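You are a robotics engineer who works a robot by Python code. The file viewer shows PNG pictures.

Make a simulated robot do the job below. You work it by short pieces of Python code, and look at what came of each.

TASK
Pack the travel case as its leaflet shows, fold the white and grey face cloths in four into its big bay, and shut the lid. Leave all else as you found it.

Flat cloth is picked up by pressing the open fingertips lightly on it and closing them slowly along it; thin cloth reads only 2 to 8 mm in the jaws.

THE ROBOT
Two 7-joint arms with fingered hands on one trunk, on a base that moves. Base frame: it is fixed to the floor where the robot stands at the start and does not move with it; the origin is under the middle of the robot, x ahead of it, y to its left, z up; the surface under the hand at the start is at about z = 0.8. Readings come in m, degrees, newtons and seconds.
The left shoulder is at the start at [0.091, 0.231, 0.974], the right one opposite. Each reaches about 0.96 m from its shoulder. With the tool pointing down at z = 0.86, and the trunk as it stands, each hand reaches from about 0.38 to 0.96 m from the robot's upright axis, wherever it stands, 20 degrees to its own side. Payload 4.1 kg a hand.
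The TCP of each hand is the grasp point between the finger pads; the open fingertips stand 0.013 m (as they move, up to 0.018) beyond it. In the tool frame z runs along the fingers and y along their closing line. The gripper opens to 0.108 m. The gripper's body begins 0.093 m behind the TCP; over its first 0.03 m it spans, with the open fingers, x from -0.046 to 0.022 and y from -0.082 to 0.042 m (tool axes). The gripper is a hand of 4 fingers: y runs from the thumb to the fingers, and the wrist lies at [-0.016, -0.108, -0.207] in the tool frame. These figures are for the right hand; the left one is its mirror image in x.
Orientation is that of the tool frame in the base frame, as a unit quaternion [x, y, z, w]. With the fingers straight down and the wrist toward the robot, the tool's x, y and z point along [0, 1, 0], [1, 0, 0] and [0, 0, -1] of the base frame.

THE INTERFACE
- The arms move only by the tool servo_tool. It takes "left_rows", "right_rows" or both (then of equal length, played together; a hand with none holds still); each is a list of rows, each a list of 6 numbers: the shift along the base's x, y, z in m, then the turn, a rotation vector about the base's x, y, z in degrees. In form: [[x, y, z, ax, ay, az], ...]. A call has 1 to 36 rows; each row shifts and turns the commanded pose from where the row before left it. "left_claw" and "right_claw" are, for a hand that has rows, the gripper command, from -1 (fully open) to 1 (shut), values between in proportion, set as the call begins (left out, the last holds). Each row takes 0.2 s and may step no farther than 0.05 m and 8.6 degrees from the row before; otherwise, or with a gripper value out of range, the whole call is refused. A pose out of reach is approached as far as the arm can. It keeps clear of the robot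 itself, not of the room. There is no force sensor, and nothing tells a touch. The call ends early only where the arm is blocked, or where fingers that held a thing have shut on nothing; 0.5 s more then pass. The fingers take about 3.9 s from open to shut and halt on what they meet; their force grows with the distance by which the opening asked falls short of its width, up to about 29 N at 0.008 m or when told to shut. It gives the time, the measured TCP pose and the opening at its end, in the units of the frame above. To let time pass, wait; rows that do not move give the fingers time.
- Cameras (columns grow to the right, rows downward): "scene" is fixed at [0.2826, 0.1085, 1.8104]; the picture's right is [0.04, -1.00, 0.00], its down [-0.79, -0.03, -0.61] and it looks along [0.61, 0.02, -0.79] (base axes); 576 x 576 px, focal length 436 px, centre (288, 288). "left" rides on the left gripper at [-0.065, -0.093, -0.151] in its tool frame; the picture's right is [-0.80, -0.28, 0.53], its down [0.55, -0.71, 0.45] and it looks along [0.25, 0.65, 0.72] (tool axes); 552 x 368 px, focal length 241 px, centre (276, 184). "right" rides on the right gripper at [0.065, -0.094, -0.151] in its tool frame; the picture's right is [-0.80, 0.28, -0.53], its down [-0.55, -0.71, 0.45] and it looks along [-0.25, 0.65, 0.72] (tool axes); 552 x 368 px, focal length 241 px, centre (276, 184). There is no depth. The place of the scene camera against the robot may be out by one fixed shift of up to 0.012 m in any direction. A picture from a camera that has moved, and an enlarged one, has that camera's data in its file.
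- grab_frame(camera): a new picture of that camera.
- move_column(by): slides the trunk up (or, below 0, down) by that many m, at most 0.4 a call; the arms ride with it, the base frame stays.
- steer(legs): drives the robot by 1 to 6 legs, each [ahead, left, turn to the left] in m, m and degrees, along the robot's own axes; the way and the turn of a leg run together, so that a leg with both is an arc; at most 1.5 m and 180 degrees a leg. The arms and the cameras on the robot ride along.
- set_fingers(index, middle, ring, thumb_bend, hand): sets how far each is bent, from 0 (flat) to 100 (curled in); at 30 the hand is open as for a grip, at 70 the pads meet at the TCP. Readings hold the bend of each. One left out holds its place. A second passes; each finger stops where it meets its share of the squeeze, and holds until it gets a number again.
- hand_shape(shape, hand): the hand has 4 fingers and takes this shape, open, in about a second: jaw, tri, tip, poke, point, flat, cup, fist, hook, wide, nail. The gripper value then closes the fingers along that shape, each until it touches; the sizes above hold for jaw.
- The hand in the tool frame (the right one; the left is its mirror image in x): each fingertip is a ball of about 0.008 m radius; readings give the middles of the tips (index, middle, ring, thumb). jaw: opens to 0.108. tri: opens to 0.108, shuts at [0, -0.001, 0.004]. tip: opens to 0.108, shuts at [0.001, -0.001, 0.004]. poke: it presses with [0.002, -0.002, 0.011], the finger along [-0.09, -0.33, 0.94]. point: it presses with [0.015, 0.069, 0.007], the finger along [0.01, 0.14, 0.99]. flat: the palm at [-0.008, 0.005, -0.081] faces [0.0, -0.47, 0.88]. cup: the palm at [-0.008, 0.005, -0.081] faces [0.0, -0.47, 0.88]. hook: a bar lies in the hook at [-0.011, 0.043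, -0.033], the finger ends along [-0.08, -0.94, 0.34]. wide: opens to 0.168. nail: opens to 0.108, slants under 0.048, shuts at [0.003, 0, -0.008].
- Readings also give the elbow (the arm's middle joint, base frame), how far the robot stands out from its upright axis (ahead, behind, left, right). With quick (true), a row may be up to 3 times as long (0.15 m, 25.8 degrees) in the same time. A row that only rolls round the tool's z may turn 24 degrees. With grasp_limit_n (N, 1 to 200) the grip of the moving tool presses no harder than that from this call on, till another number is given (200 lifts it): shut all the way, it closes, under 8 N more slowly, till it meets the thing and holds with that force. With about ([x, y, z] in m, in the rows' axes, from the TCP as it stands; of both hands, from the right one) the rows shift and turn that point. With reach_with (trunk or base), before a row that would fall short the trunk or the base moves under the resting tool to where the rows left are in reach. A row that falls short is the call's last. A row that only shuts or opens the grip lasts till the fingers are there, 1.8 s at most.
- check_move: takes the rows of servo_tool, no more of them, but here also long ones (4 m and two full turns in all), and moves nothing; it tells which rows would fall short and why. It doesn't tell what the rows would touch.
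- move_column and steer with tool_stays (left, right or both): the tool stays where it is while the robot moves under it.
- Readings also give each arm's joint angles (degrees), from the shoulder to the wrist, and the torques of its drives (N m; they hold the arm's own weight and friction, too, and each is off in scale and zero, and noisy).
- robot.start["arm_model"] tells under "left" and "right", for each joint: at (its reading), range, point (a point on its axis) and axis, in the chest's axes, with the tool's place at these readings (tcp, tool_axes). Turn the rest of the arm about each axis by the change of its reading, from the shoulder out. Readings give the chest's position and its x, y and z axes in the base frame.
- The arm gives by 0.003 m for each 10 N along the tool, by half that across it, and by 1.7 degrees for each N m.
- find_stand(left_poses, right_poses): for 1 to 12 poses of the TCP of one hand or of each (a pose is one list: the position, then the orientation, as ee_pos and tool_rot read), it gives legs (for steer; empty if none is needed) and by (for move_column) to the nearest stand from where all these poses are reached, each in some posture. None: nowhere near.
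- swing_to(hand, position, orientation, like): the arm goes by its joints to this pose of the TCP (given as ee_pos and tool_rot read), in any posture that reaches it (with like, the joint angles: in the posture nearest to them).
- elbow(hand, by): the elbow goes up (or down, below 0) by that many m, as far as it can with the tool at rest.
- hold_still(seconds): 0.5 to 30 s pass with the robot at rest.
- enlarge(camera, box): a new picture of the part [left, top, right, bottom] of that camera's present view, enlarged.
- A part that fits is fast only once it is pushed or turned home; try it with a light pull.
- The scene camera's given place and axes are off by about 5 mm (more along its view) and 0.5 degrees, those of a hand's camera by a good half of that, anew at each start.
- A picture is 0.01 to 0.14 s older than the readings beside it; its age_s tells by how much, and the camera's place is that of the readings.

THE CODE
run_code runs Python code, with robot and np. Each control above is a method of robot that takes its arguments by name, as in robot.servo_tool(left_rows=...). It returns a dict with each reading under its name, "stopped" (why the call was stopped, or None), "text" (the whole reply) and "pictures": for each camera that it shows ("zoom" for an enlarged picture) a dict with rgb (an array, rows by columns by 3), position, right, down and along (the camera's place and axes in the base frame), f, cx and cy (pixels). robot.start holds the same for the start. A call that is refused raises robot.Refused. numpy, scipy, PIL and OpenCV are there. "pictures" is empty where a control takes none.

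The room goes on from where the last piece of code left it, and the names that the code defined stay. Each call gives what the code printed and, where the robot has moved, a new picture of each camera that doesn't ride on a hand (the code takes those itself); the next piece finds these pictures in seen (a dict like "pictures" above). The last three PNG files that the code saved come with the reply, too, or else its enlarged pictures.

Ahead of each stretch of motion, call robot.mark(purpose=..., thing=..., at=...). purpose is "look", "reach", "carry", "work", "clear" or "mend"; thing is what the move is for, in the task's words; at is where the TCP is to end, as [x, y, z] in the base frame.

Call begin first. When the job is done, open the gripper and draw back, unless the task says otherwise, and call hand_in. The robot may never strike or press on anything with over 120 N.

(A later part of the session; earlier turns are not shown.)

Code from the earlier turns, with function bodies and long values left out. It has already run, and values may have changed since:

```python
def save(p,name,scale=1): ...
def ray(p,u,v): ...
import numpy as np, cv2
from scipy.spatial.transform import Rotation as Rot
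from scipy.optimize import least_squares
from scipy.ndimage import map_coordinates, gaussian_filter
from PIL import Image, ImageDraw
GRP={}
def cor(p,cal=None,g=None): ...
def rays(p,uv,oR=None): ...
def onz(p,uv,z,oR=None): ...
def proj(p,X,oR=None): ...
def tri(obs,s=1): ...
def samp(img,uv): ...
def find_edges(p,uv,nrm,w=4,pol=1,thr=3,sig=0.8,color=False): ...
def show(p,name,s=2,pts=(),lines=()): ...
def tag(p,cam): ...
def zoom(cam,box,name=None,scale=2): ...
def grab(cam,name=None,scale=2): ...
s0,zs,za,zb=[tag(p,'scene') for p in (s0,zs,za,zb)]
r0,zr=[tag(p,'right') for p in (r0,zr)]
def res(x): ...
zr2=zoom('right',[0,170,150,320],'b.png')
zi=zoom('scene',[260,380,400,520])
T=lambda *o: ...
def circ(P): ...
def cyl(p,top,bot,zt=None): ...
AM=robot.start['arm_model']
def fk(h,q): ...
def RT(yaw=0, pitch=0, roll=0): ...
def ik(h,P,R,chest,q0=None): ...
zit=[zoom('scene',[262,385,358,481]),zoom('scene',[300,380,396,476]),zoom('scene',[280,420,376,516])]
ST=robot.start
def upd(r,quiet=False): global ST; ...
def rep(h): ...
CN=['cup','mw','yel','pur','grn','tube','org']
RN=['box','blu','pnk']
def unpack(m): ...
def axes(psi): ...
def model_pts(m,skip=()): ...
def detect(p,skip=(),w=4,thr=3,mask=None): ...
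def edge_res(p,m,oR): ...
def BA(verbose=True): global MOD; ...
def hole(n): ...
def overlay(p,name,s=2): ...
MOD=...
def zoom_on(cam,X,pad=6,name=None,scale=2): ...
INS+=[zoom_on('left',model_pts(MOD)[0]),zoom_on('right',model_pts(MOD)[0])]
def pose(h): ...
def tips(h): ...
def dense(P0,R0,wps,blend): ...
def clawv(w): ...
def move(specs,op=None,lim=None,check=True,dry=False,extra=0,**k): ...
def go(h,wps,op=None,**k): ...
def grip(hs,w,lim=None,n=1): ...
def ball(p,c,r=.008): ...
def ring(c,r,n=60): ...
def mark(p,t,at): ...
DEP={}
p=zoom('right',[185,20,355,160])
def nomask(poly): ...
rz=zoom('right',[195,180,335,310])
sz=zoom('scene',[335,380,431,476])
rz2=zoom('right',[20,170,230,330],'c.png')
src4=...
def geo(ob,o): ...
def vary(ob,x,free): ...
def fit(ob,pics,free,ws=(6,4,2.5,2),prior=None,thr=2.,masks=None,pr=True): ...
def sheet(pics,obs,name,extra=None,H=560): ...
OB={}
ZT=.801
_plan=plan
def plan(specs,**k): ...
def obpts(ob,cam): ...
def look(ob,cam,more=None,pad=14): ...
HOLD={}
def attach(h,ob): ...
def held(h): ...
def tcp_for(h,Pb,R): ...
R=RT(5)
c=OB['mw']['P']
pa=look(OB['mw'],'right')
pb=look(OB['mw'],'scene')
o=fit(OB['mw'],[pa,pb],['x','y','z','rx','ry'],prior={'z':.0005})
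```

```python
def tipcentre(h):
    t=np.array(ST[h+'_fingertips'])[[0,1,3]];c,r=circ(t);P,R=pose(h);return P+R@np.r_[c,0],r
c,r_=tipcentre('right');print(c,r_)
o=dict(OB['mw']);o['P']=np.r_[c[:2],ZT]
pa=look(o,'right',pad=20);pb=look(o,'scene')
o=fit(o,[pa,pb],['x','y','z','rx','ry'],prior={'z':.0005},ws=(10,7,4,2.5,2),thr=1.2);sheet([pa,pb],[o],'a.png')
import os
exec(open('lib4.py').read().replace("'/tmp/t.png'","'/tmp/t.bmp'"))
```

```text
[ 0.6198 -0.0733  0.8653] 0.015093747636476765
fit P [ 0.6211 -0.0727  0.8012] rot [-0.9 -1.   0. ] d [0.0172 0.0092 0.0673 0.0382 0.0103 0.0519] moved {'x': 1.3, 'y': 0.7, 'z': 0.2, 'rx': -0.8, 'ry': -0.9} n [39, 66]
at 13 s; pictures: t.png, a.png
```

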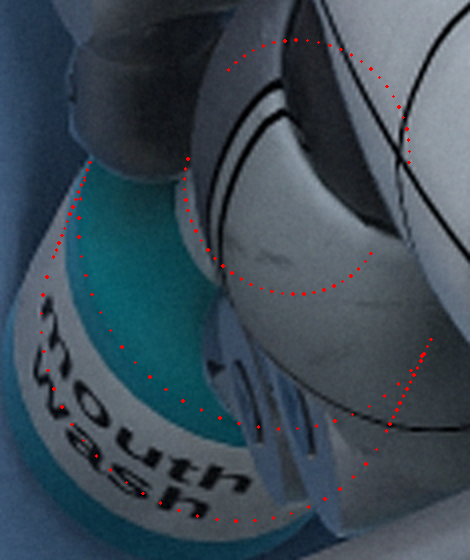

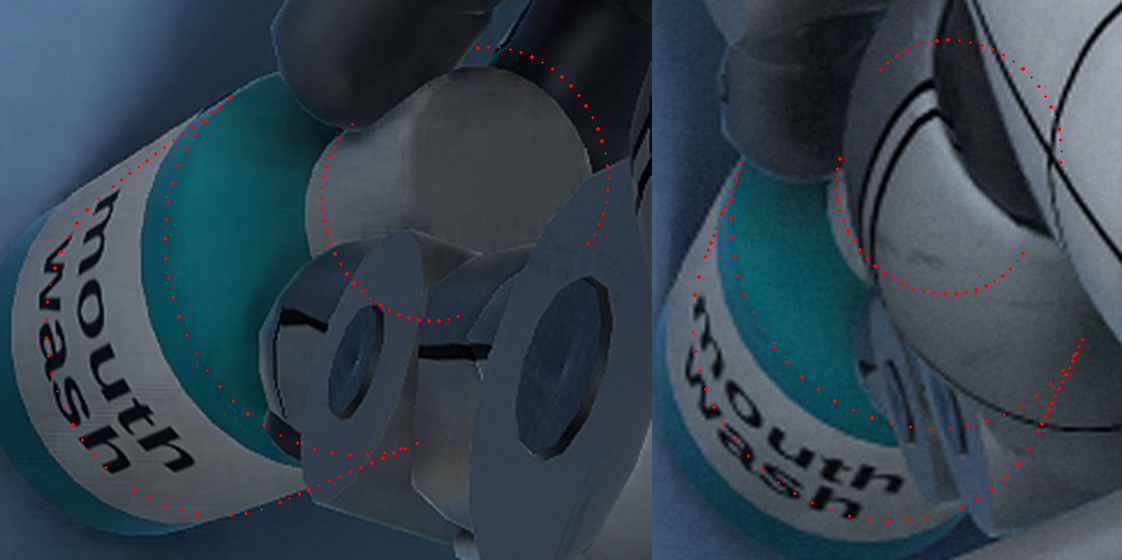

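```python
src5=r'''
def coarse(ob,pics,free,prior=None,N=4000,masks=None):
    ob=dict(ob);ob['cvis']={};sg=np.array([(prior or {}).get(k,.003) for k in free]);L=[];rng=np.random.default_rng(0)
    for ip,p in enumerate(pics):
        oR=cor(p);X,Tg=geo(ob,oR[0]);uv=proj(p,X,oR);t=proj(p,X+1e-4*Tg,oR)-uv;t/=np.linalg.norm(t,axis=1)[:,None];n=np.c_[-t[:,1],t[:,0]]
        J=np.stack([(proj(p,geo(vary(ob,e*1e-3,free),oR[0])[0],oR)-uv)/1e-3 for e in np.eye(len(free))],-1)
        if masks and masks[ip] is not None:
            k=masks[ip](uv);uv,n,J=uv[k],n[k],J[k]
        L.append((p,uv,n,J))
    mu=np.zeros((1,len(free)));sd=sg.copy()
    for sig,rep_,f in((3,1,1),(3,2,.4),(2,2,.2),(1.2,2,.08)):
        G=[]
        for p,uv,n,J in L:
            im=np.log(np.asarray(p['rgb'],float)+25);gx=gaussian_filter(im,(sig,sig,0),order=(0,1,0))*sig;gy=gaussian_filter(im,(sig,sig,0),order=(1,0,0))*sig;G.append((gx,gy))
        for _ in range(rep_):
            x=mu[rng.integers(len(mu),size=N)]+rng.normal(size=(N,len(free)))*sg*f;x[:len(mu)]=mu;S=-.5*((x/sg)**2).sum(1)*.6
            for (p,uv,n,J),(gx,gy) in zip(L,G):
                q=uv[None]+np.einsum('pij,nj->npi',J,x);H,W=gx.shape[:2];i=np.clip(q[...,1].astype(int),0,H-1);j=np.clip(q[...,0].astype(int),0,W-1)
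                a,b=gx[i,j],gy[i,j];gn=np.linalg.norm(a*n[None,:,0,None]+b*n[None,:,1,None],axis=2);gt=np.linalg.norm(-a*n[None,:,1,None]+b*n[None,:,0,None],axis=2)
                S+=np.tanh(np.maximum(gn-2.5*gt,0)/.12).sum(1)
            mu=x[np.argsort(-S)[:40]]
    return vary(ob,mu[0],free)
POSE=['x','y','z','rx','ry']
def track(ob,pics,free=POSE,prior=None,masks=None):
    o=coarse(ob,pics,free,prior,masks=masks)
    return fit(o,pics,free,ws=(4,2.5,2),thr=1.,prior={k:min(v,.002) for k,v in (prior or {}).items()},masks=masks)
'''
open('lib5.py','w').write(src5);exec(src5)
o=dict(OB['mw']);o['P']=np.r_[.6205,-.071,ZT]
o=track(o,[pa,pb],prior={'z':.0007});sheet([pa,pb],[o],'a.png')
```

```text
fit P [ 0.6186 -0.0693  0.8009] rot [ 1.9 -0.5 -0. ] d [0.0172 0.0092 0.0673 0.0382 0.0103 0.0519] moved {'x': -0.5, 'y': 0.2, 'z': -0.0, 'rx': 0.2, 'ry': 0.6} n [106, 91]
at 13 s; pictures: a.png
```

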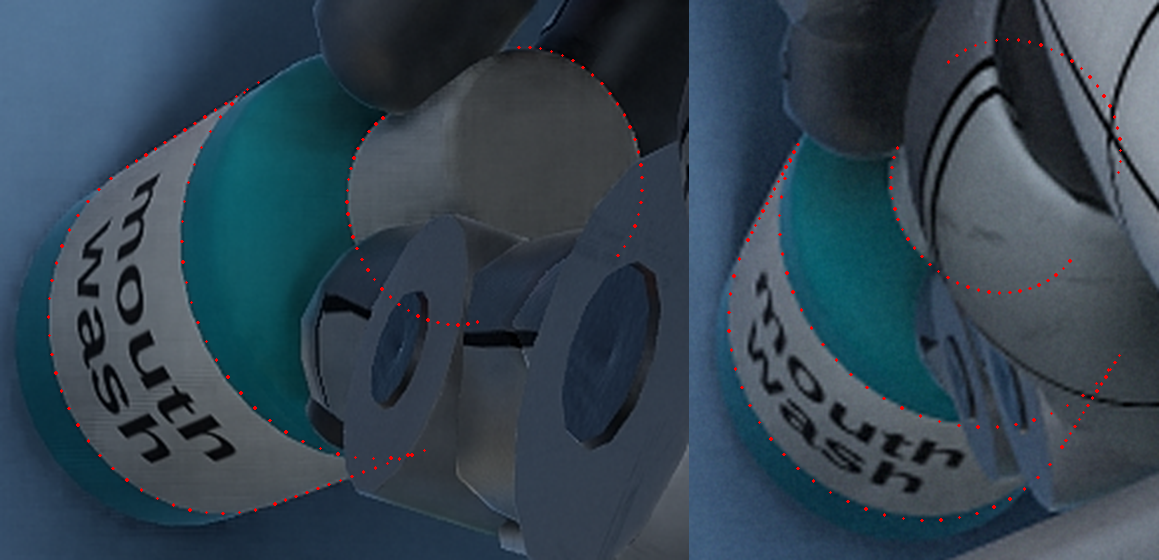

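```python
attach('right',o)
def chest(): return np.array(ST['chest position']),np.array(ST['chest axes']).T
def fk_full(h,q):
    m=AM[h];R=np.eye(3);t=np.zeros(3);pts=[];ax=[]
    for i in range(7):
        p=np.array(m['point'][i]);pts.append(R@p+t);ax.append(R@np.array(m['axis'][i]))
        Ri=Rot.from_rotvec(np.array(m['axis'][i])*np.radians(q[i]-m['at'][i])).as_matrix()
        t=t+R@(p-Ri@p);R=R@Ri
    c,Rc=chest();return np.array(pts)@Rc.T+c,np.array(ax)@Rc.T
pts,ax=fk_full('right',ST['right_joint angles']);print(pts,ax)
sc=zoom('scene',[340,330,576,566])
L=[(proj(sc,pts[3:]),'red')]+[(proj(sc,[pts[5],pts[5]+ax[5]*s]),c) for s,c in((.1,'lime'),(-.1,'cyan'))]+[(ball(sc,pts[5],.05),'yellow'),(ball(sc,pts[3],.05),'yellow'),(proj(sc,[pts[3],pts[3]+ax[3]*.1]),'lime')]
show(sc,'a.png',1.6,lines=L)
pts,ax=fk_full('left',ST['left_joint angles']);print(pts,ax)
sc=zoom('scene',[0,230,236,466])
L=[(proj(sc,pts[3:]),'red')]+[(proj(sc,[pts[5],pts[5]+ax[5]*s]),c) for s,c in((.1,'lime'),(-.1,'cyan'))]+[(ball(sc,pts[5],.05),'yellow'),(ball(sc,pts[3],.05),'yellow'),(proj(sc,[pts[3],pts[3]+ax[3]*.1]),'lime')]
show(sc,'b.png',1.6,lines=L)
print('shelf');T((s0,885,503),(r0,565,8));T((s0,884,515),(r0,549,38));print(onz(s0,np.array([(873,355),(1150,530)])/2,1.216))
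```

```text
[[ 0.1954 -0.1653  1.0972]
 [ 0.216  -0.2344  1.112 ]
 [ 0.31   -0.2998  1.1031]
 [ 0.5474 -0.4267  1.0838]
 [ 0.5738 -0.32    1.0927]
 [ 0.5109 -0.0956  1.0742]
 [ 0.544  -0.0926  1.0304]] [[-0.0031 -0.9552  0.2962]
 [-0.285  -0.2831 -0.9159]
 [ 0.8183 -0.5696 -0.0784]
 [ 0.0321 -0.091   0.9953]
 [-0.0479  0.9946  0.0925]
 [-0.7993  0.0174 -0.6008]
 [ 0.6007  0.054  -0.7976]]
[[0.1964 0.166  1.0969]
 [0.2184 0.2333 1.1171]
 [0.2668 0.3332 1.1467]
 [0.4048 0.5506 1.2273]
 [0.4762 0.4728 1.2587]
 [0.622  0.3058 1.3329]
 [0.6552 0.3056 1.2891]] [[-0.003  -0.9555 -0.2948]
 [ 0.0251 -0.2949  0.9552]
 [-0.4219 -0.8693 -0.2573]
 [ 0.4466  0.0476 -0.8934]
 [-0.4441  0.8787 -0.1752]
 [-0.707  -0.4638 -0.534 ]
 [-0.6043  0.004   0.7967]]
shelf
(array([ 0.8354, -0.1635,  1.2155]), [1.7, 1.7])
(array([ 0.8324, -0.1651,  1.2016]), [0.6, 0.6])
[[ 1.0492 -0.1876  1.216 ]
 [ 0.8109 -0.3937  1.216 ]]
at 13 s; pictures: a.png, b.png
```

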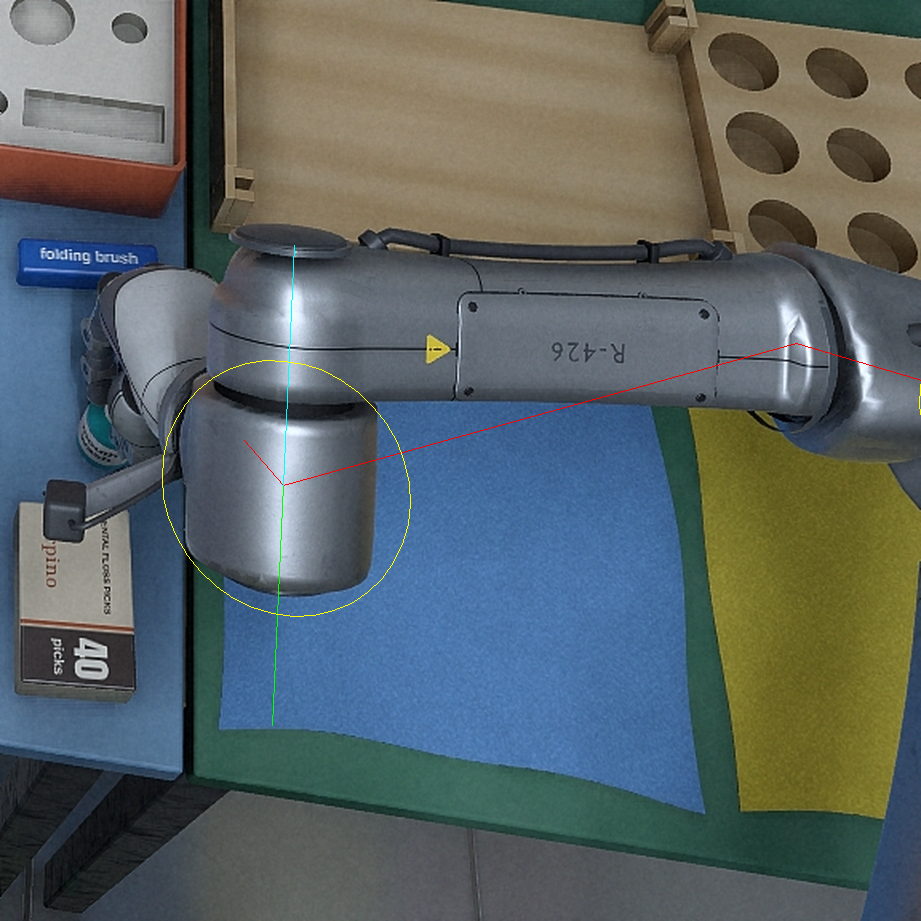

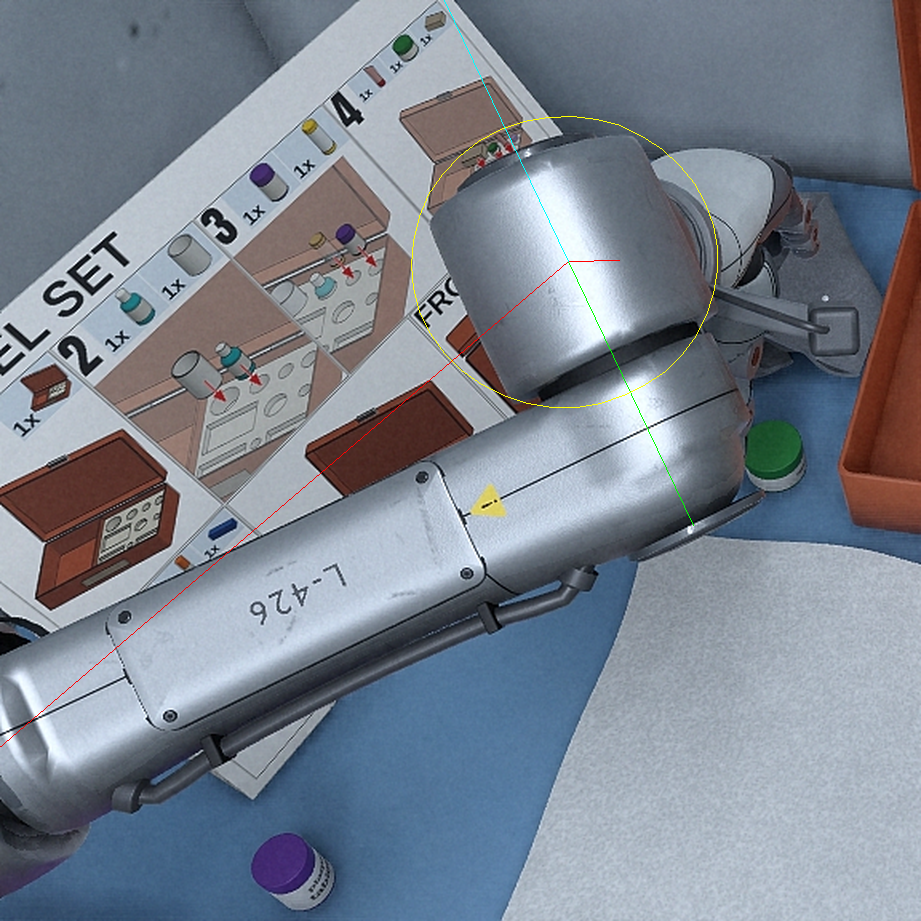

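```python
src6=r'''
def armballs(h,q):
    pts,ax=fk_full(h,q);s=1 if h=='left' else -1;a=ax[5]*s;E=pts[5]+.062*a;B=[]
    for t in np.linspace(0,1,8): B.append(np.r_[pts[4]+(E-pts[4])*t,.038])
    for t in np.linspace(0.1,1.1,10): B.append(np.r_[pts[4]+(E-pts[4])*t+a*.035,.013])
    for t in np.linspace(0,1,4): B.append(np.r_[pts[3]+(pts[4]-pts[3])*t,.05])
    for t in np.linspace(0,1,5): B.append(np.r_[pts[2]+(pts[3]-pts[2])*t,.052])
    B+=[np.r_[pts[5]+.01*a,.045],np.r_[pts[5]-.018*a,.045],np.r_[E+.015*a,.036],np.r_[pts[6],.04]]
    p,R,_=fk(h,q);c,Rc=chest();p=Rc@p+c;R=Rc@R;m=-s
    for x,y,z,r in((.065,-.094,-.151,.018),(.03,-.08,-.15,.015),(-.012,-.04,-.125,.04),(-.012,.0,-.095,.04),(-.008,-.045,-.07,.025),(-.005,.03,-.055,.025)):
        B.append(np.r_[p+R@[m*x,y,z],r])
    return np.array(B)
def boxd(B,lo,hi):
    psi=MOD[0];U,V=axes(psi);X=np.c_[B[:,:2]@U,B[:,:2]@V,B[:,2]]
    return (np.linalg.norm(np.maximum(np.maximum(np.array(lo)-X,X-np.array(hi)),0),axis=1)-B[:,3]).min()
def shelfd(B): return min(boxd(B,[.846,-1,1.199],[1.1,-.074,1.217]),boxd(B,[.853,-1,1.2],[1.1,-.104,1.55]),boxd(B,[.95,-.11,1.1],[1.1,-.07,1.2]))
def ikz(h,P,R,ez=None,q0=None):
    m=AM[h];rg=np.array(m['range']);q0=np.array(ST[h+'_joint angles']) if q0 is None else q0;c,Rc=chest()
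    def r(q):
        p,Rq,pts=fk(h,q);e=np.r_[(Rc@p+c-P)*1000,Rot.from_matrix(Rc@Rq@R.T).as_rotvec()*200,(q-q0)*.003]
        return e if ez is None else np.r_[e,(pts[3][2]+c[2]-ez)*30]
    o=least_squares(r,np.clip(q0,rg[:,0]+.1,rg[:,1]-.1),bounds=(rg[:,0],rg[:,1]));return o.x,np.abs(o.fun[:6]).max()
def armgap():
    A=armballs('left',ST['left_joint angles']);B=armballs('right',ST['right_joint angles']);return pairgap(A,B)
def pairgap(A,B): return (np.linalg.norm(A[:,None,:3]-B[None,:,:3],axis=2)-A[:,None,3]-B[None,:,3]).min()
'''
open('lib6.py','w').write(src6);exec(src6)
for n,z in (('mw',.925),('yel',.915),('cup',.915)):
  for yaw in (5,-6,-15,-25):
    out=[]
    for ez in (1.0,1.05,1.1,1.15):
        q,e=ikz('right',np.r_[hole(n)[:2],z],RT(yaw),ez);out.append((round(shelfd(armballs('right',q)),3),round(e,1),int(q[3]),int(q[5])))
    print(n,yaw,[tuple(float(a) for a in o) for o in out])
for yaw in (10,-6,-20):
    out=[]
    for ez in (1.0,1.05,1.1,1.15):
        q,e=ikz('left',np.r_[hole('pur')[:2],.915],RT(yaw),ez);out.append((round(shelfd(armballs('left',q)),3),round(e,1),int(q[3]),int(q[5])))
    print('pur',yaw,[tuple(float(a) for a in o) for o in out])
```

```text
mw 5 [(0.045, 0.0, 53.0, 83.0), (0.046, 0.0, 49.0, 78.0), (0.034, 0.0, 47.0, 69.0), (0.02, 0.0, 45.0, 60.0)]
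mw -6 [(0.058, 0.0, 51.0, 85.0), (0.053, 0.0, 49.0, 83.0), (0.038, 0.0, 46.0, 75.0), (0.022, 0.0, 44.0, 66.0)]
mw -15 [(0.062, 0.0, 48.0, 87.0), (0.061, 0.0, 48.0, 87.0), (0.046, 0.0, 44.0, 80.0), (0.033, 0.0, 41.0, 71.0)]
mw -25 [(0.069, 0.1, 44.0, 90.0), (0.069, 0.0, 44.0, 90.0), (0.058, 0.0, 40.0, 85.0), (0.047, 0.0, 37.0, 76.0)]
yel 5 [(0.027, 0.0, 58.0, 83.0), (0.022, 0.0, 55.0, 76.0), (0.02, 0.0, 53.0, 67.0), (0.015, 0.0, 52.0, 58.0)]
yel -6 [(0.027, 0.0, 59.0, 87.0), (0.026, 0.0, 56.0, 81.0), (0.026, 0.0, 53.0, 73.0), (0.014, 0.0, 52.0, 64.0)]
yel -15 [(0.034, 0.0, 57.0, 90.0), (0.036, 0.0, 55.0, 86.0), (0.028, 0.0, 52.0, 79.0), (0.014, 0.0, 50.0, 70.0)]
yel -25 [(0.046, 0.0, 54.0, 92.0), (0.043, 0.0, 52.0, 91.0), (0.031, 0.0, 49.0, 84.0), (0.02, 0.0, 47.0, 75.0)]
cup 5 [(0.097, 0.1, 39.0, 76.0), (0.095, 0.0, 39.0, 75.0), (0.074, 0.0, 34.0, 67.0), (0.056, 0.0, 31.0, 56.0)]
cup -6 [(0.1, 0.1, 36.0, 78.0), (0.1, 0.0, 36.0, 78.0), (0.086, 0.0, 32.0, 73.0), (0.073, 0.0, 28.0, 62.0)]
cup -15 [(0.107, 0.1, 31.0, 79.0), (0.107, 0.1, 31.0, 79.0), (0.101, 0.0, 29.0, 77.0), (0.091, 0.0, 23.0, 66.0)]
cup -25 [(0.119, 0.3, 21.0, 79.0), (0.119, 0.2, 20.0, 79.0), (0.119, 0.0, 20.0, 78.0), (0.117, 0.0, 11.0, 70.0)]
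pur 10 [(0.05, 0.1, 36.0, -81.0), (0.049, 0.0, 42.0, -82.0), (0.046, 0.0, 48.0, -75.0), (0.045, 0.0, 51.0, -66.0)]
pur -6 [(0.066, 0.0, 43.0, -79.0), (0.066, 0.0, 51.0, -75.0), (0.066, 0.0, 55.0, -68.0), (0.066, 0.0, 57.0, -58.0)]
pur -20 [(0.072, 0.0, 46.0, -77.0), (0.072, 0.0, 54.0, -70.0), (0.072, 0.0, 57.0, -61.0), (0.072, 0.0, 58.0, -52.0)]
at 13 s; pictures: none, as the robot has not moved
```

```python
def upright(h,yaw,pitch=0):
    R=RT(yaw,pitch);a=R@HOLD[h][2][:,2];v=np.cross(a,[0,0,1]);return Rot.from_rotvec(v).as_matrix()@R
def ring_pts(n): 
    P,N,ID=model_pts(MOD);return P[ID[:,0]==(CN+RN).index(n)]
H_=hole('mw');R=upright('right',-10);P,_=pose('right')
mark('carry','mouthwash bottle',tcp_for('right',H_-[0,0,DEP['mw']],R))
w1=P+[0,0,.085];w3=tcp_for('right',H_+[0,0,.007],R);w2=tcp_for('right',np.r_[.80,-.03,.892],R);w25=w3+[-.01,0,.015]
go('right',[(w1,None),(w2,R),(w25,R),(w3,R)],blend=.035)
print('shelf',shelfd(armballs('right',ST['right_joint angles'])))
o=held('right');pa=look(o,'right',ring_pts('mw'),pad=20);pb=look(o,'scene',ring_pts('mw'));pc=look(o,'left',ring_pts('mw'))
pf=grab('right','b.png')
sheet([pa,pb,pc],[o],'a.png',extra=[(ring_pts('mw'),'lime')])
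```

```text
right t 16.6 [ 0.9542 -0.0062  0.9215] rv [-1.7  1.2 -9.9] w 0.0099 tri bend [70.0, 66.0, 100.0, 64.0] q [89.3, 20.4, -61.7, 42.4, -126.3, 74.7, -130.3] el [0.6, -0.226, 1.126]
   err mm [-0.1 -0.4 -0.3]
shelf 0.03441257242629589
at 17 s; pictures: scene, b.png, a.png
```

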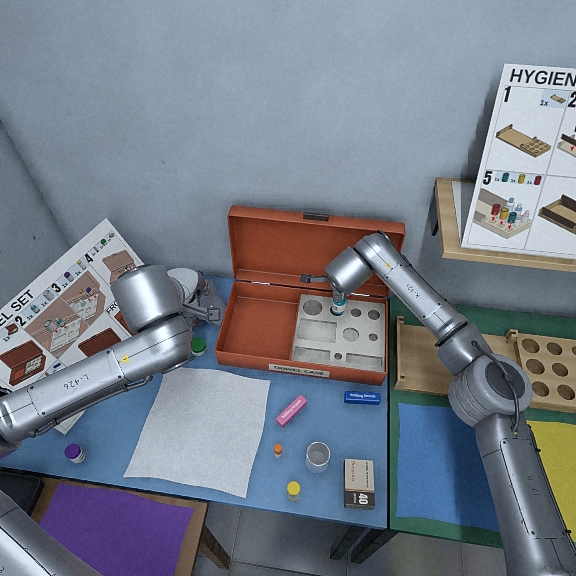

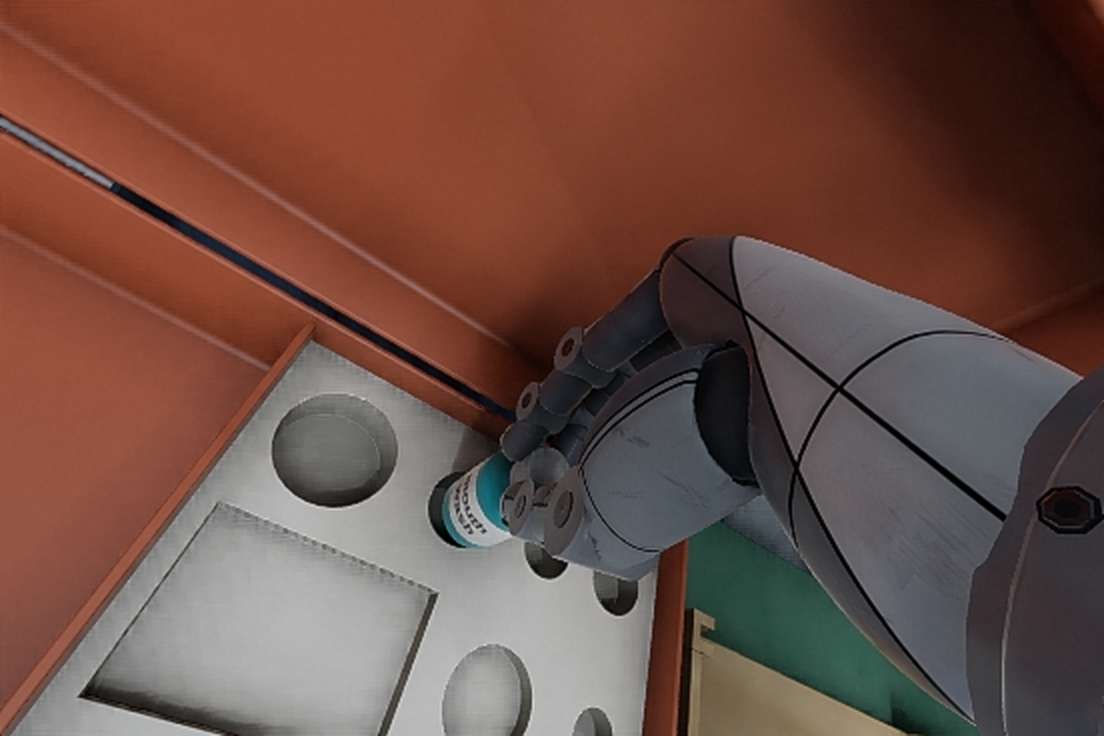

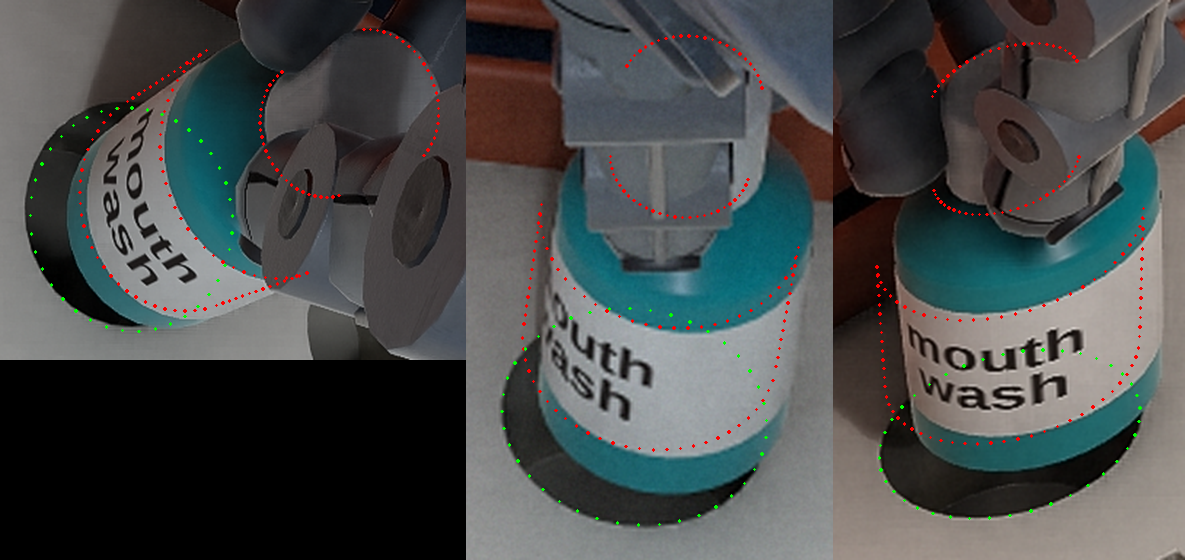

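```python
def addins(p,skip,w=5,ba=True):
    INS.append(p);detect(p,skip=skip,w=w);GRP.setdefault(p['grp'],np.zeros(6))
    if ba: BA(False);print('edges',detect(p,skip=skip,w=2.5));BA()
def regis(p,skip,w=6):
    # register this picture's pose group on the insert alone
    g=GRP.get(p['grp'],np.zeros(6))
    for ww in (w,2.5):
        n=detect(p,skip=skip,w=ww)
        def r(g):
            e=edge_res(p,MOD,cor(p,None,g))/.4
            return np.r_[np.sign(e)*np.sqrt(np.log1p(e*e))*.5,g/np.r_[[np.radians(.08)]*3,[.0007]*3]]
        g=least_squares(r,g,x_scale=.001).x;GRP[p['grp']]=g
    print('regis',n,np.degrees(g[:3]).round(2),(g[3:]*1000).round(1),np.median(abs(edge_res(p,MOD,cor(p)))).round(2))
p=zoom('right',[30,160,330,368]);addins(p,('mw','yel','blu','pnk','org'))
GRP[pc['grp']]=GRP[('left',2)]
o=track(held('right'),[pa,pb,pc]);sheet([pa,pb,pc],[o],'a.png',extra=[(ring_pts('mw'),'lime')])
print((o['P']-hole('mw'))*1000, ST['right_fingertips'])
```

```text
edges 168
scene [ 0.24  0.44 -0.14] [2.8 7.  3. ] sd [2.1 2.1 2.3]
left [-0.35  0.02 -0.08] [-1.3  0.2  0.8] sd [1.5 1.4 2. ]
right [0.14 0.12 0.12] [1.2 0.2 1.6] sd [1.4 1.4 1.8]
grp {'l0': ([0.01, 0.03, 0.01], [0.2, 0.0, 0.0]), 'l2': ([0.0, 0.02, 0.02], [-0.0, 0.1, 0.0]), 'r0': ([-0.01, -0.01, 0.02], [0.0, -0.1, 0.0]), 'r2': ([-0.0, -0.01, -0.0], [0.0, -0.1, 0.0]), 'r4': ([0.01, -0.01, 0.01], [0.1, 0.2, -0.0]), 'r7': ([-0.0, 0.0, -0.02], [-0.1, -0.2, 0.0])}
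med [0.11, 0.08, 0.06, 0.07, 0.06, 0.09, 0.07]
psi -5.94 zt 0.8495 sd [1.8 1.6 1.4]
{'cup': [0.9595, 0.0577, 0.0261], 'mw': [0.9528, -0.0069, 0.0182], 'yel': [0.9475, -0.0576, 0.0142], 'pur': [0.9426, -0.1043, 0.0162], 'grn': [0.8789, -0.0404, 0.0212], 'tube': [0.873, -0.0971, 0.0117], 'org': [0.8142, -0.0056, 0.0097]} {'box': [0.8877, 0.045, 0.0318, 0.0478], 'blu': [0.8207, 0.0581, 0.0133, 0.0443], 'pnk': [0.8075, -0.0692, 0.0134, 0.0443]}
fit P [ 0.9504 -0.0099  0.8568] rot [ -1.4   1.4 -14.9] d [0.0172 0.0092 0.0673 0.0382 0.0103 0.0519] moved {'x': -0.2, 'y': -0.0, 'z': -0.1, 'rx': -0.0, 'ry': 0.1} n [103, 99, 113]
[-2.4124 -3.0079  7.3156] [[0.0094, 0.008, 0.0041], [-0.0103, 0.0134, 0.0033], [-0.0273, -0.0049, -0.0703], [0.0001, -0.0155, 0.0032]]
at 17 s; pictures: a.png
```

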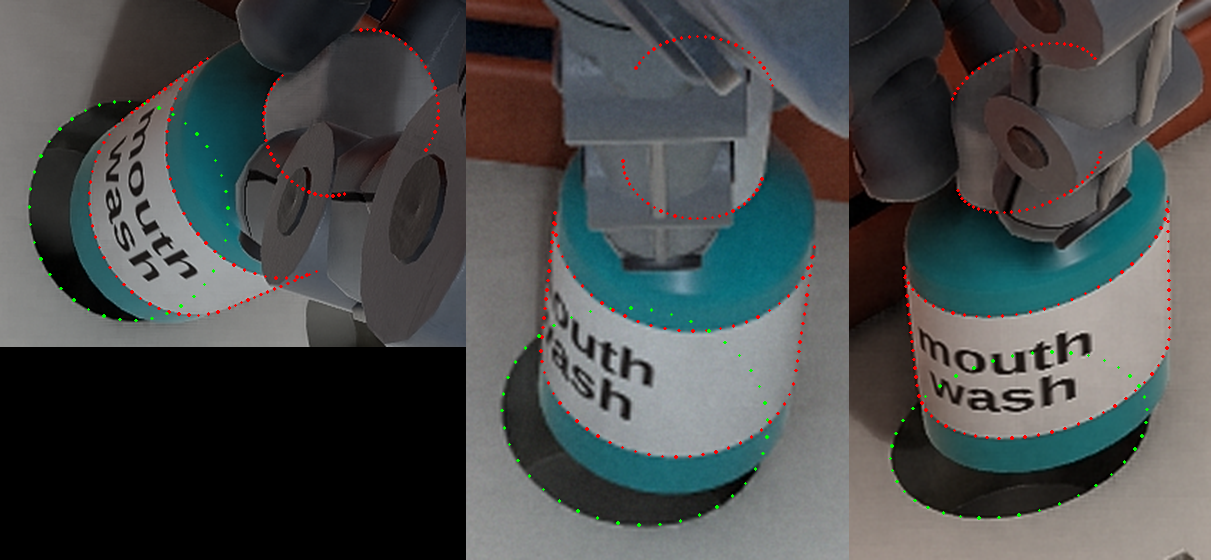

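```python
def level(h):
    P,R=pose(h);a=R@HOLD[h][2][:,2];return Rot.from_rotvec(np.cross(a,[0,0,1])).as_matrix()@R
def measure(h,n,cams=('right','scene','left'),name='a.png',free=POSE,prior=None,skip=None):
    o=held(h);X=ring_pts(n);ps=[look(o,c,X,pad=16) for c in cams]
    if skip is not None:
        for c in cams:
            if c!='scene': regis(zoom_on(c,model_pts(MOD,skip)[0]),skip)
    o=track(o,ps,free,prior);attach(h,o);sheet(ps,[o],name,extra=[(X,'lime')])
    print('offset mm',((o['P']-hole(n))*1000).round(1),'tilt deg',np.degrees(o['R'][:2,2]).round(1),'yaw',np.degrees(np.arctan2(o['R'][1,0],o['R'][0,0])).round(1));return o
attach('right',o);R=level('right')
go('right',[(tcp_for('right',hole('mw')+[0,0,.003],R),R)],n=3)
o=measure('right','mw',skip=('mw','yel'))
```

```text
right t 18.4 [ 0.9551 -0.0041  0.9176] rv [-0.4 -0.6 -9.9] w 0.0116 tri bend [70.0, 66.0, 100.0, 64.0] q [88.4, 21.5, -62.2, 45.3, -127.2, 73.3, -127.6] el [0.601, -0.234, 1.121]
   err mm [0.2 0.4 0.3]
regis 157 [ 0.01 -0.    0.  ] [-0.1 -0.2  0.1] 0.08
regis 322 [-0.    0.01  0.03] [-0.  0. -0.] 0.07
fit P [ 0.9536 -0.0053  0.8531] rot [  1.2  -0.5 -14.9] d [0.0172 0.0092 0.0673 0.0382 0.0103 0.0519] moved {'x': 0.1, 'y': 0.1, 'z': -0.1, 'rx': 0.1, 'ry': -0.1} n [108, 110, 107]
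offset mm [0.8 1.6 3.6] tilt deg [-0.6 -1.1] yaw -14.9
at 18 s; pictures: scene, a.png
```

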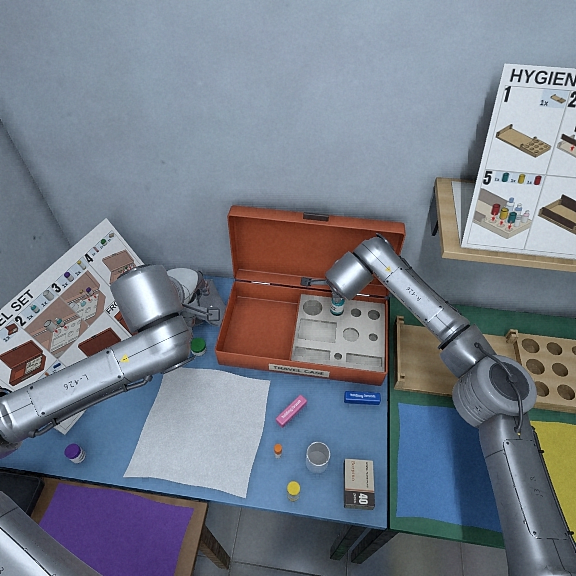

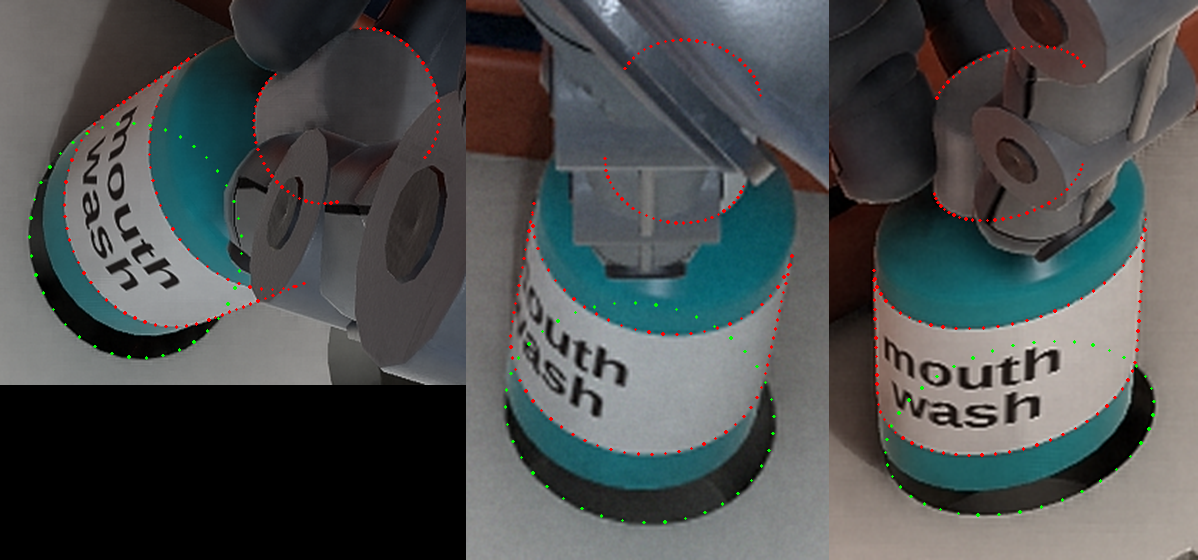

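```python
P,R=pose('right');d=hole('mw')-o['P']
rows=[[d[0]*.8,d[1]*.85,-.0005,0,0,0],[0,0,-.002,0,0,0],[0,0,-.003,0,0,0],[0,0,-.004,0,0,0],[0,0,-.004,0,0,0]]
upd(robot.servo_tool(right_rows=rows));rep('right')
o=measure('right','mw',skip=('mw','yel'))
```

```text
right t 19.9 [ 0.9545 -0.0053  0.9035] rv [-0.4 -0.6 -9.9] w 0.0116 tri bend [70.0, 67.0, 100.0, 64.0] q [87.4, 21.4, -62.7, 45.7, -127.6, 72.4, -126.9] el [0.601, -0.236, 1.114]
regis 157 [ 0.    0.   -0.01] [-0.1 -0.1  0. ] 0.07
regis 322 [-0.    0.01  0.03] [-0.1  0.1 -0. ] 0.07
fit P [ 0.9536 -0.0081  0.8391] rot [ -0.2  -1.  -14.8] d [0.0172 0.0092 0.0673 0.0382 0.0103 0.0519] moved {'x': 0.0, 'y': 0.1, 'z': -0.1, 'rx': 0.1, 'ry': -0.0} n [101, 105, 104]
offset mm [  0.7  -1.2 -10.4] tilt deg [-1.   0.3] yaw -14.8
at 20 s; pictures: scene, a.png
```

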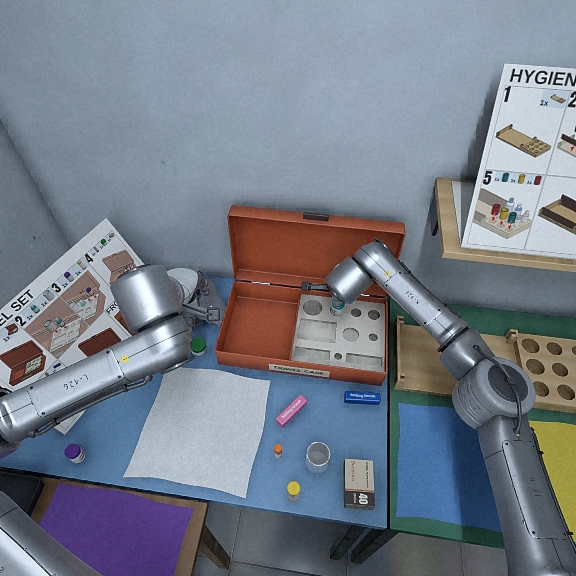

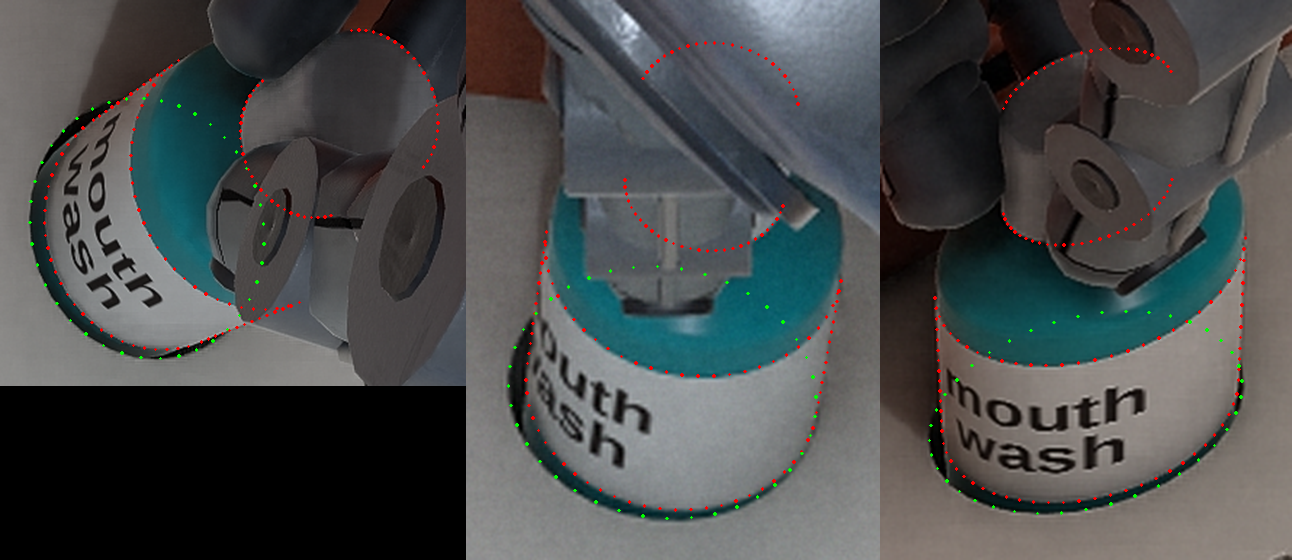

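```python
P,R=pose('right')
go('right',[(P+[0.0002,.0007,-.0225],R)],v=.007)
grip('right',.030)
o=held('right');ps=[look(o,c,ring_pts('mw')) for c in ('right','scene','left')];o=track(o,ps);sheet(ps,[o],'a.png');print((o['P']-hole('mw'))*1000,DEP['mw'])
OB['mw']=o
# the cup and the back wall
psi,zt,C,Q=unpack(MOD);U,V=axes(psi)
OB['cup']=fit(OB['cup'],[zit[2],rz2],['x','y','z'],ws=(6,4,2.5,2))
p=zoom('right',[100,130,300,280],'b.png')
```

```text
right t 21.4 [ 0.9539 -0.0046  0.8815] rv [-0.4 -0.6 -9.9] w 0.0112 tri bend [70.0, 67.0, 100.0, 64.0] q [85.9, 20.8, -63.6, 45.6, -128.3, 70.9, -125.9] el [0.6, -0.235, 1.103]
   err mm [-0.8  0.   0.5]
right t 23.1 [ 0.9545 -0.0045  0.8814] rv [-0.4 -0.6 -9.9] w 0.0316 tri bend [59.0, 59.0, 95.0, 59.0] q [86.0, 20.7, -63.6, 45.4, -128.3, 70.7, -126.1] el [0.6, -0.235, 1.103]
   tips [[0.0089, 0.0215, 0.0038], [-0.0087, 0.0224, 0.0041], [-0.0263, -0.0069, -0.0601], [-0.0008, -0.0229, 0.0021]]
fit P [ 0.9525 -0.0067  0.8162] rot [ -0.   -0.  -14.8] d [0.0172 0.0092 0.0673 0.0382 0.0103 0.0519] moved {'x': 0.0, 'y': 0.5, 'z': -0.8, 'rx': 0.8, 'ry': 0.3} n [78, 71, 69]
[ -0.2943   0.2114 -33.3139] 0.033299999999999996
fit P [0.573  0.045  0.8002] rot [0. 0. 0.] d [0.0249 0.06   0.0228] moved {'x': 0.7, 'y': -0.0, 'z': -0.8} n [127, 128]
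at 23 s; pictures: scene, a.png, b.png
```

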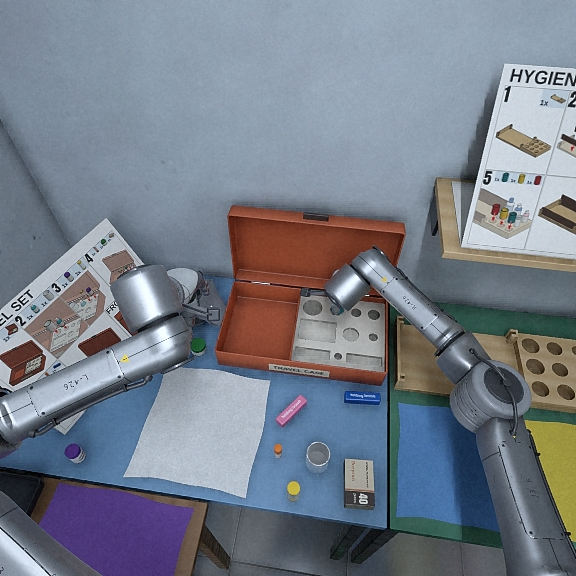

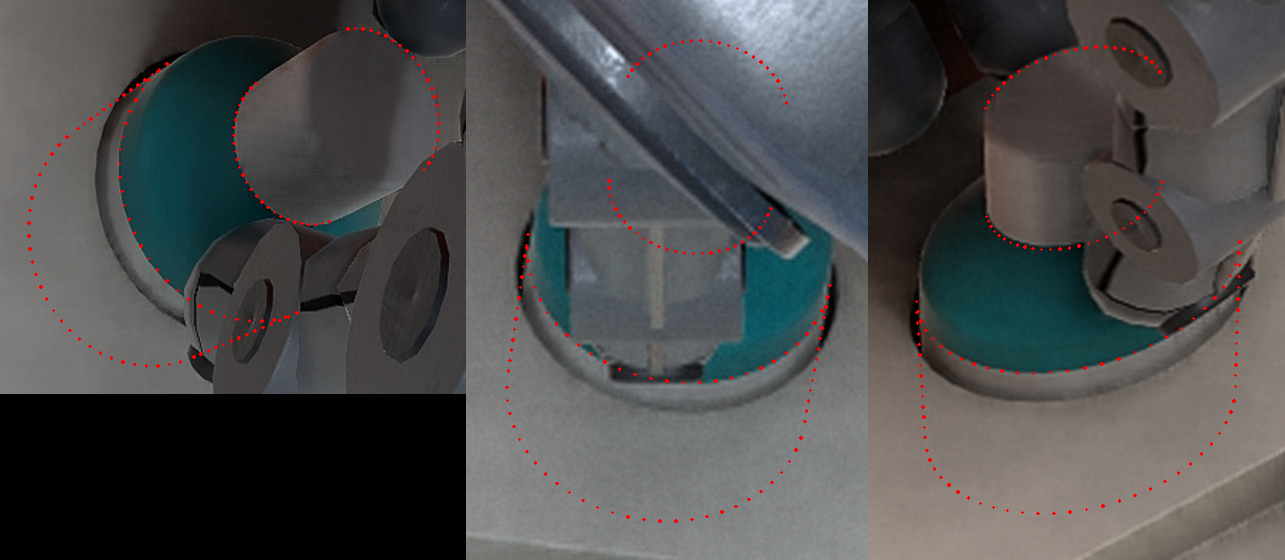

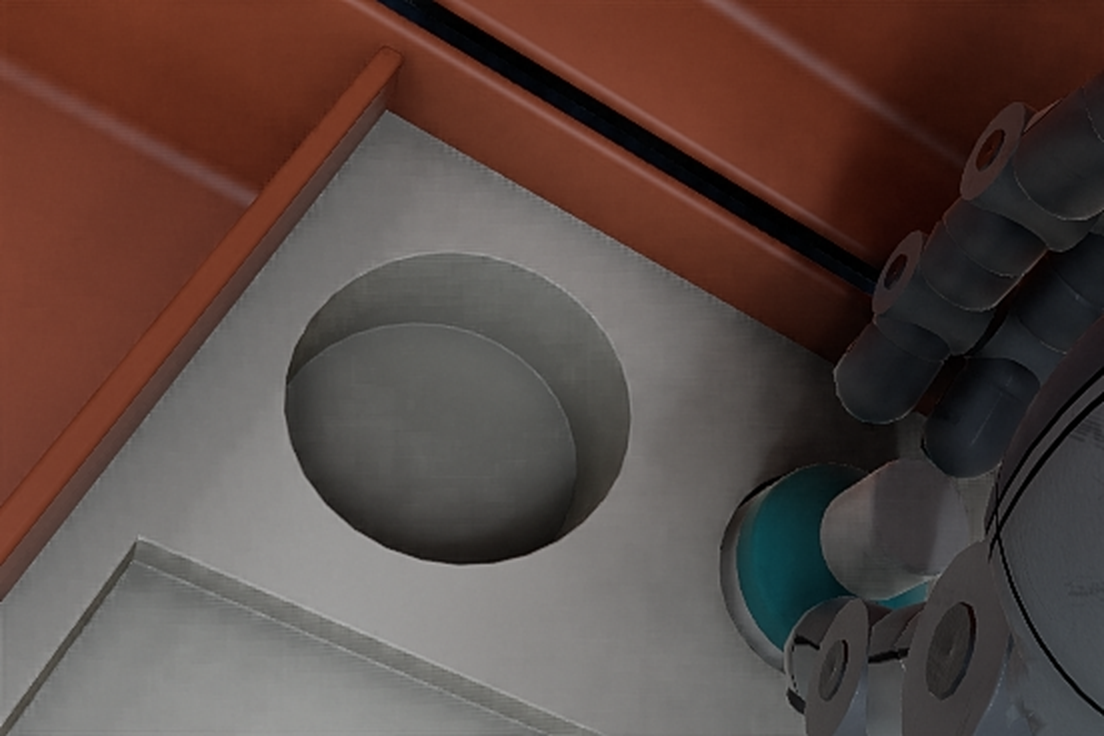

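```python
ZT=.8
P,R0=pose('right');c=OB['cup']['P'];R=RT(0)
mark('clear','mouthwash bottle',P+[0,0,.035])
tgt=np.r_[c[:2],.857]-R@[-.0005,.0005,0]
mark('reach','cup',tgt)
go('right',[(P+[0,0,.04],R0),(np.r_[.86,.01,.935],None),(tgt+[0,0,.065],R),(tgt,R)],op=.068,blend=.03)
o=OB['cup'];ps=[look(o,c) for c in ('right','scene')];o2=fit(o,ps,['x','y'],thr=1.5);sheet(ps,[o2],'a.png');print(tips('right'))
```

```text
right t 26.9 [0.5725 0.0452 0.8576] rv [ 0.2  0.  -0.2] w 0.0687 tri bend [45.0, 45.0, 95.0, 45.0] q [89.7, 27.3, -77.6, 121.3, -124.9, 98.2, -69.4] el [0.599, -0.268, 1.134]
   err mm [ 0.  -0.3  0.6]
fit P [0.5728 0.0451 0.8002] rot [0. 0. 0.] d [0.0249 0.06   0.0228] moved {'x': -0.2, 'y': 0.1} n [97, 58]
[[0.6142 0.0538 0.8525]
 [0.6144 0.0365 0.8538]
 [0.5655 0.0187 0.9176]
 [0.5312 0.0404 0.8552]]
at 27 s; pictures: scene, a.png
```

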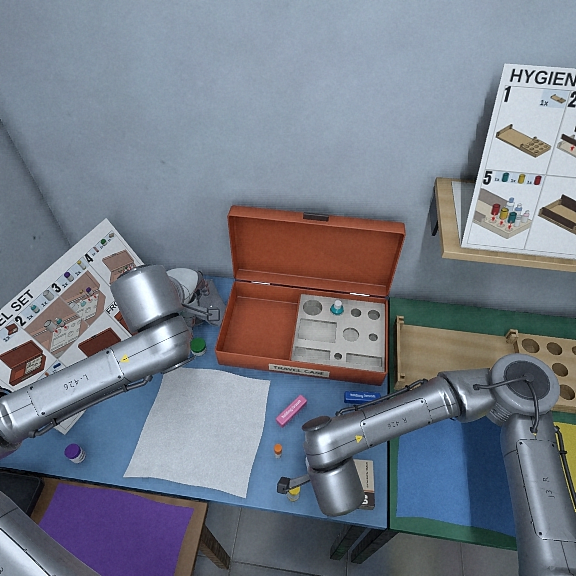

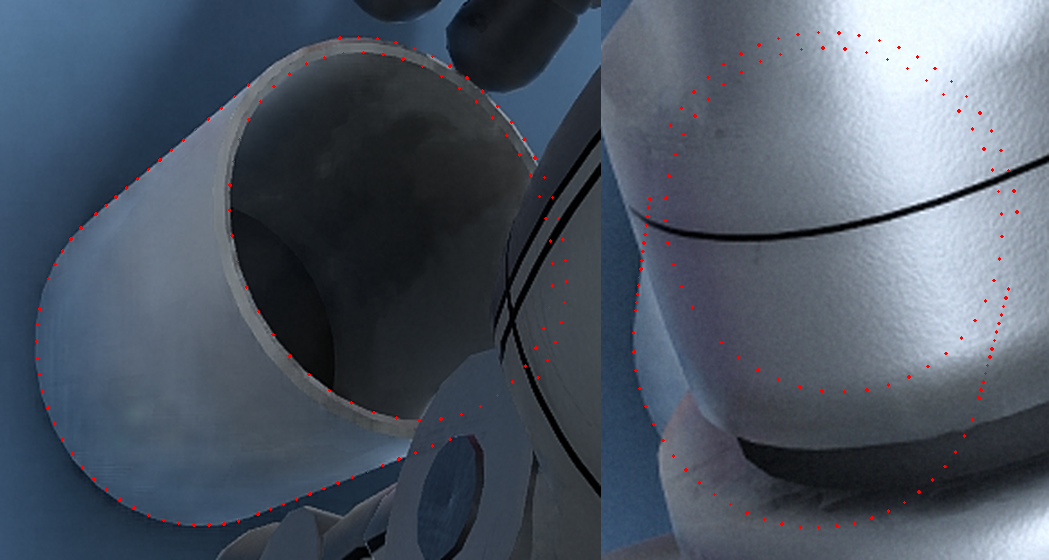

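```python
upd(robot.servo_tool(right_rows=[[0,-.001,-.0015,0,0,0]]+[[0]*6]*5,right_claw=1,grasp_limit_n=14));rep('right');print(ST['right_fingertips'])
ps=[look(o2,'right')];o=track(o2,ps,prior={'z':.0005});sheet(ps,[o],'a.png')
```

```text
right t 28.6 [0.5727 0.0448 0.856 ] rv [ 0.2  0.  -0.2] w 0.0428 tri bend [56.0, 55.0, 96.0, 54.0] q [89.6, 27.3, -77.7, 121.3, -125.1, 98.1, -69.3] el [0.599, -0.269, 1.133]
[[0.0088, 0.0264, 0.0046], [-0.0088, 0.0277, 0.004], [-0.0276, -0.0072, -0.0616], [-0.0032, -0.0318, 0.0027]]
fit P [0.5683 0.0463 0.8004] rot [ 0.7  0.4 -0. ] d [0.0249 0.06   0.0228] moved {'x': -0.2, 'y': -0.1, 'z': 0.5, 'rx': -0.2, 'ry': 0.0} n [95]
at 29 s; pictures: scene, a.png
```

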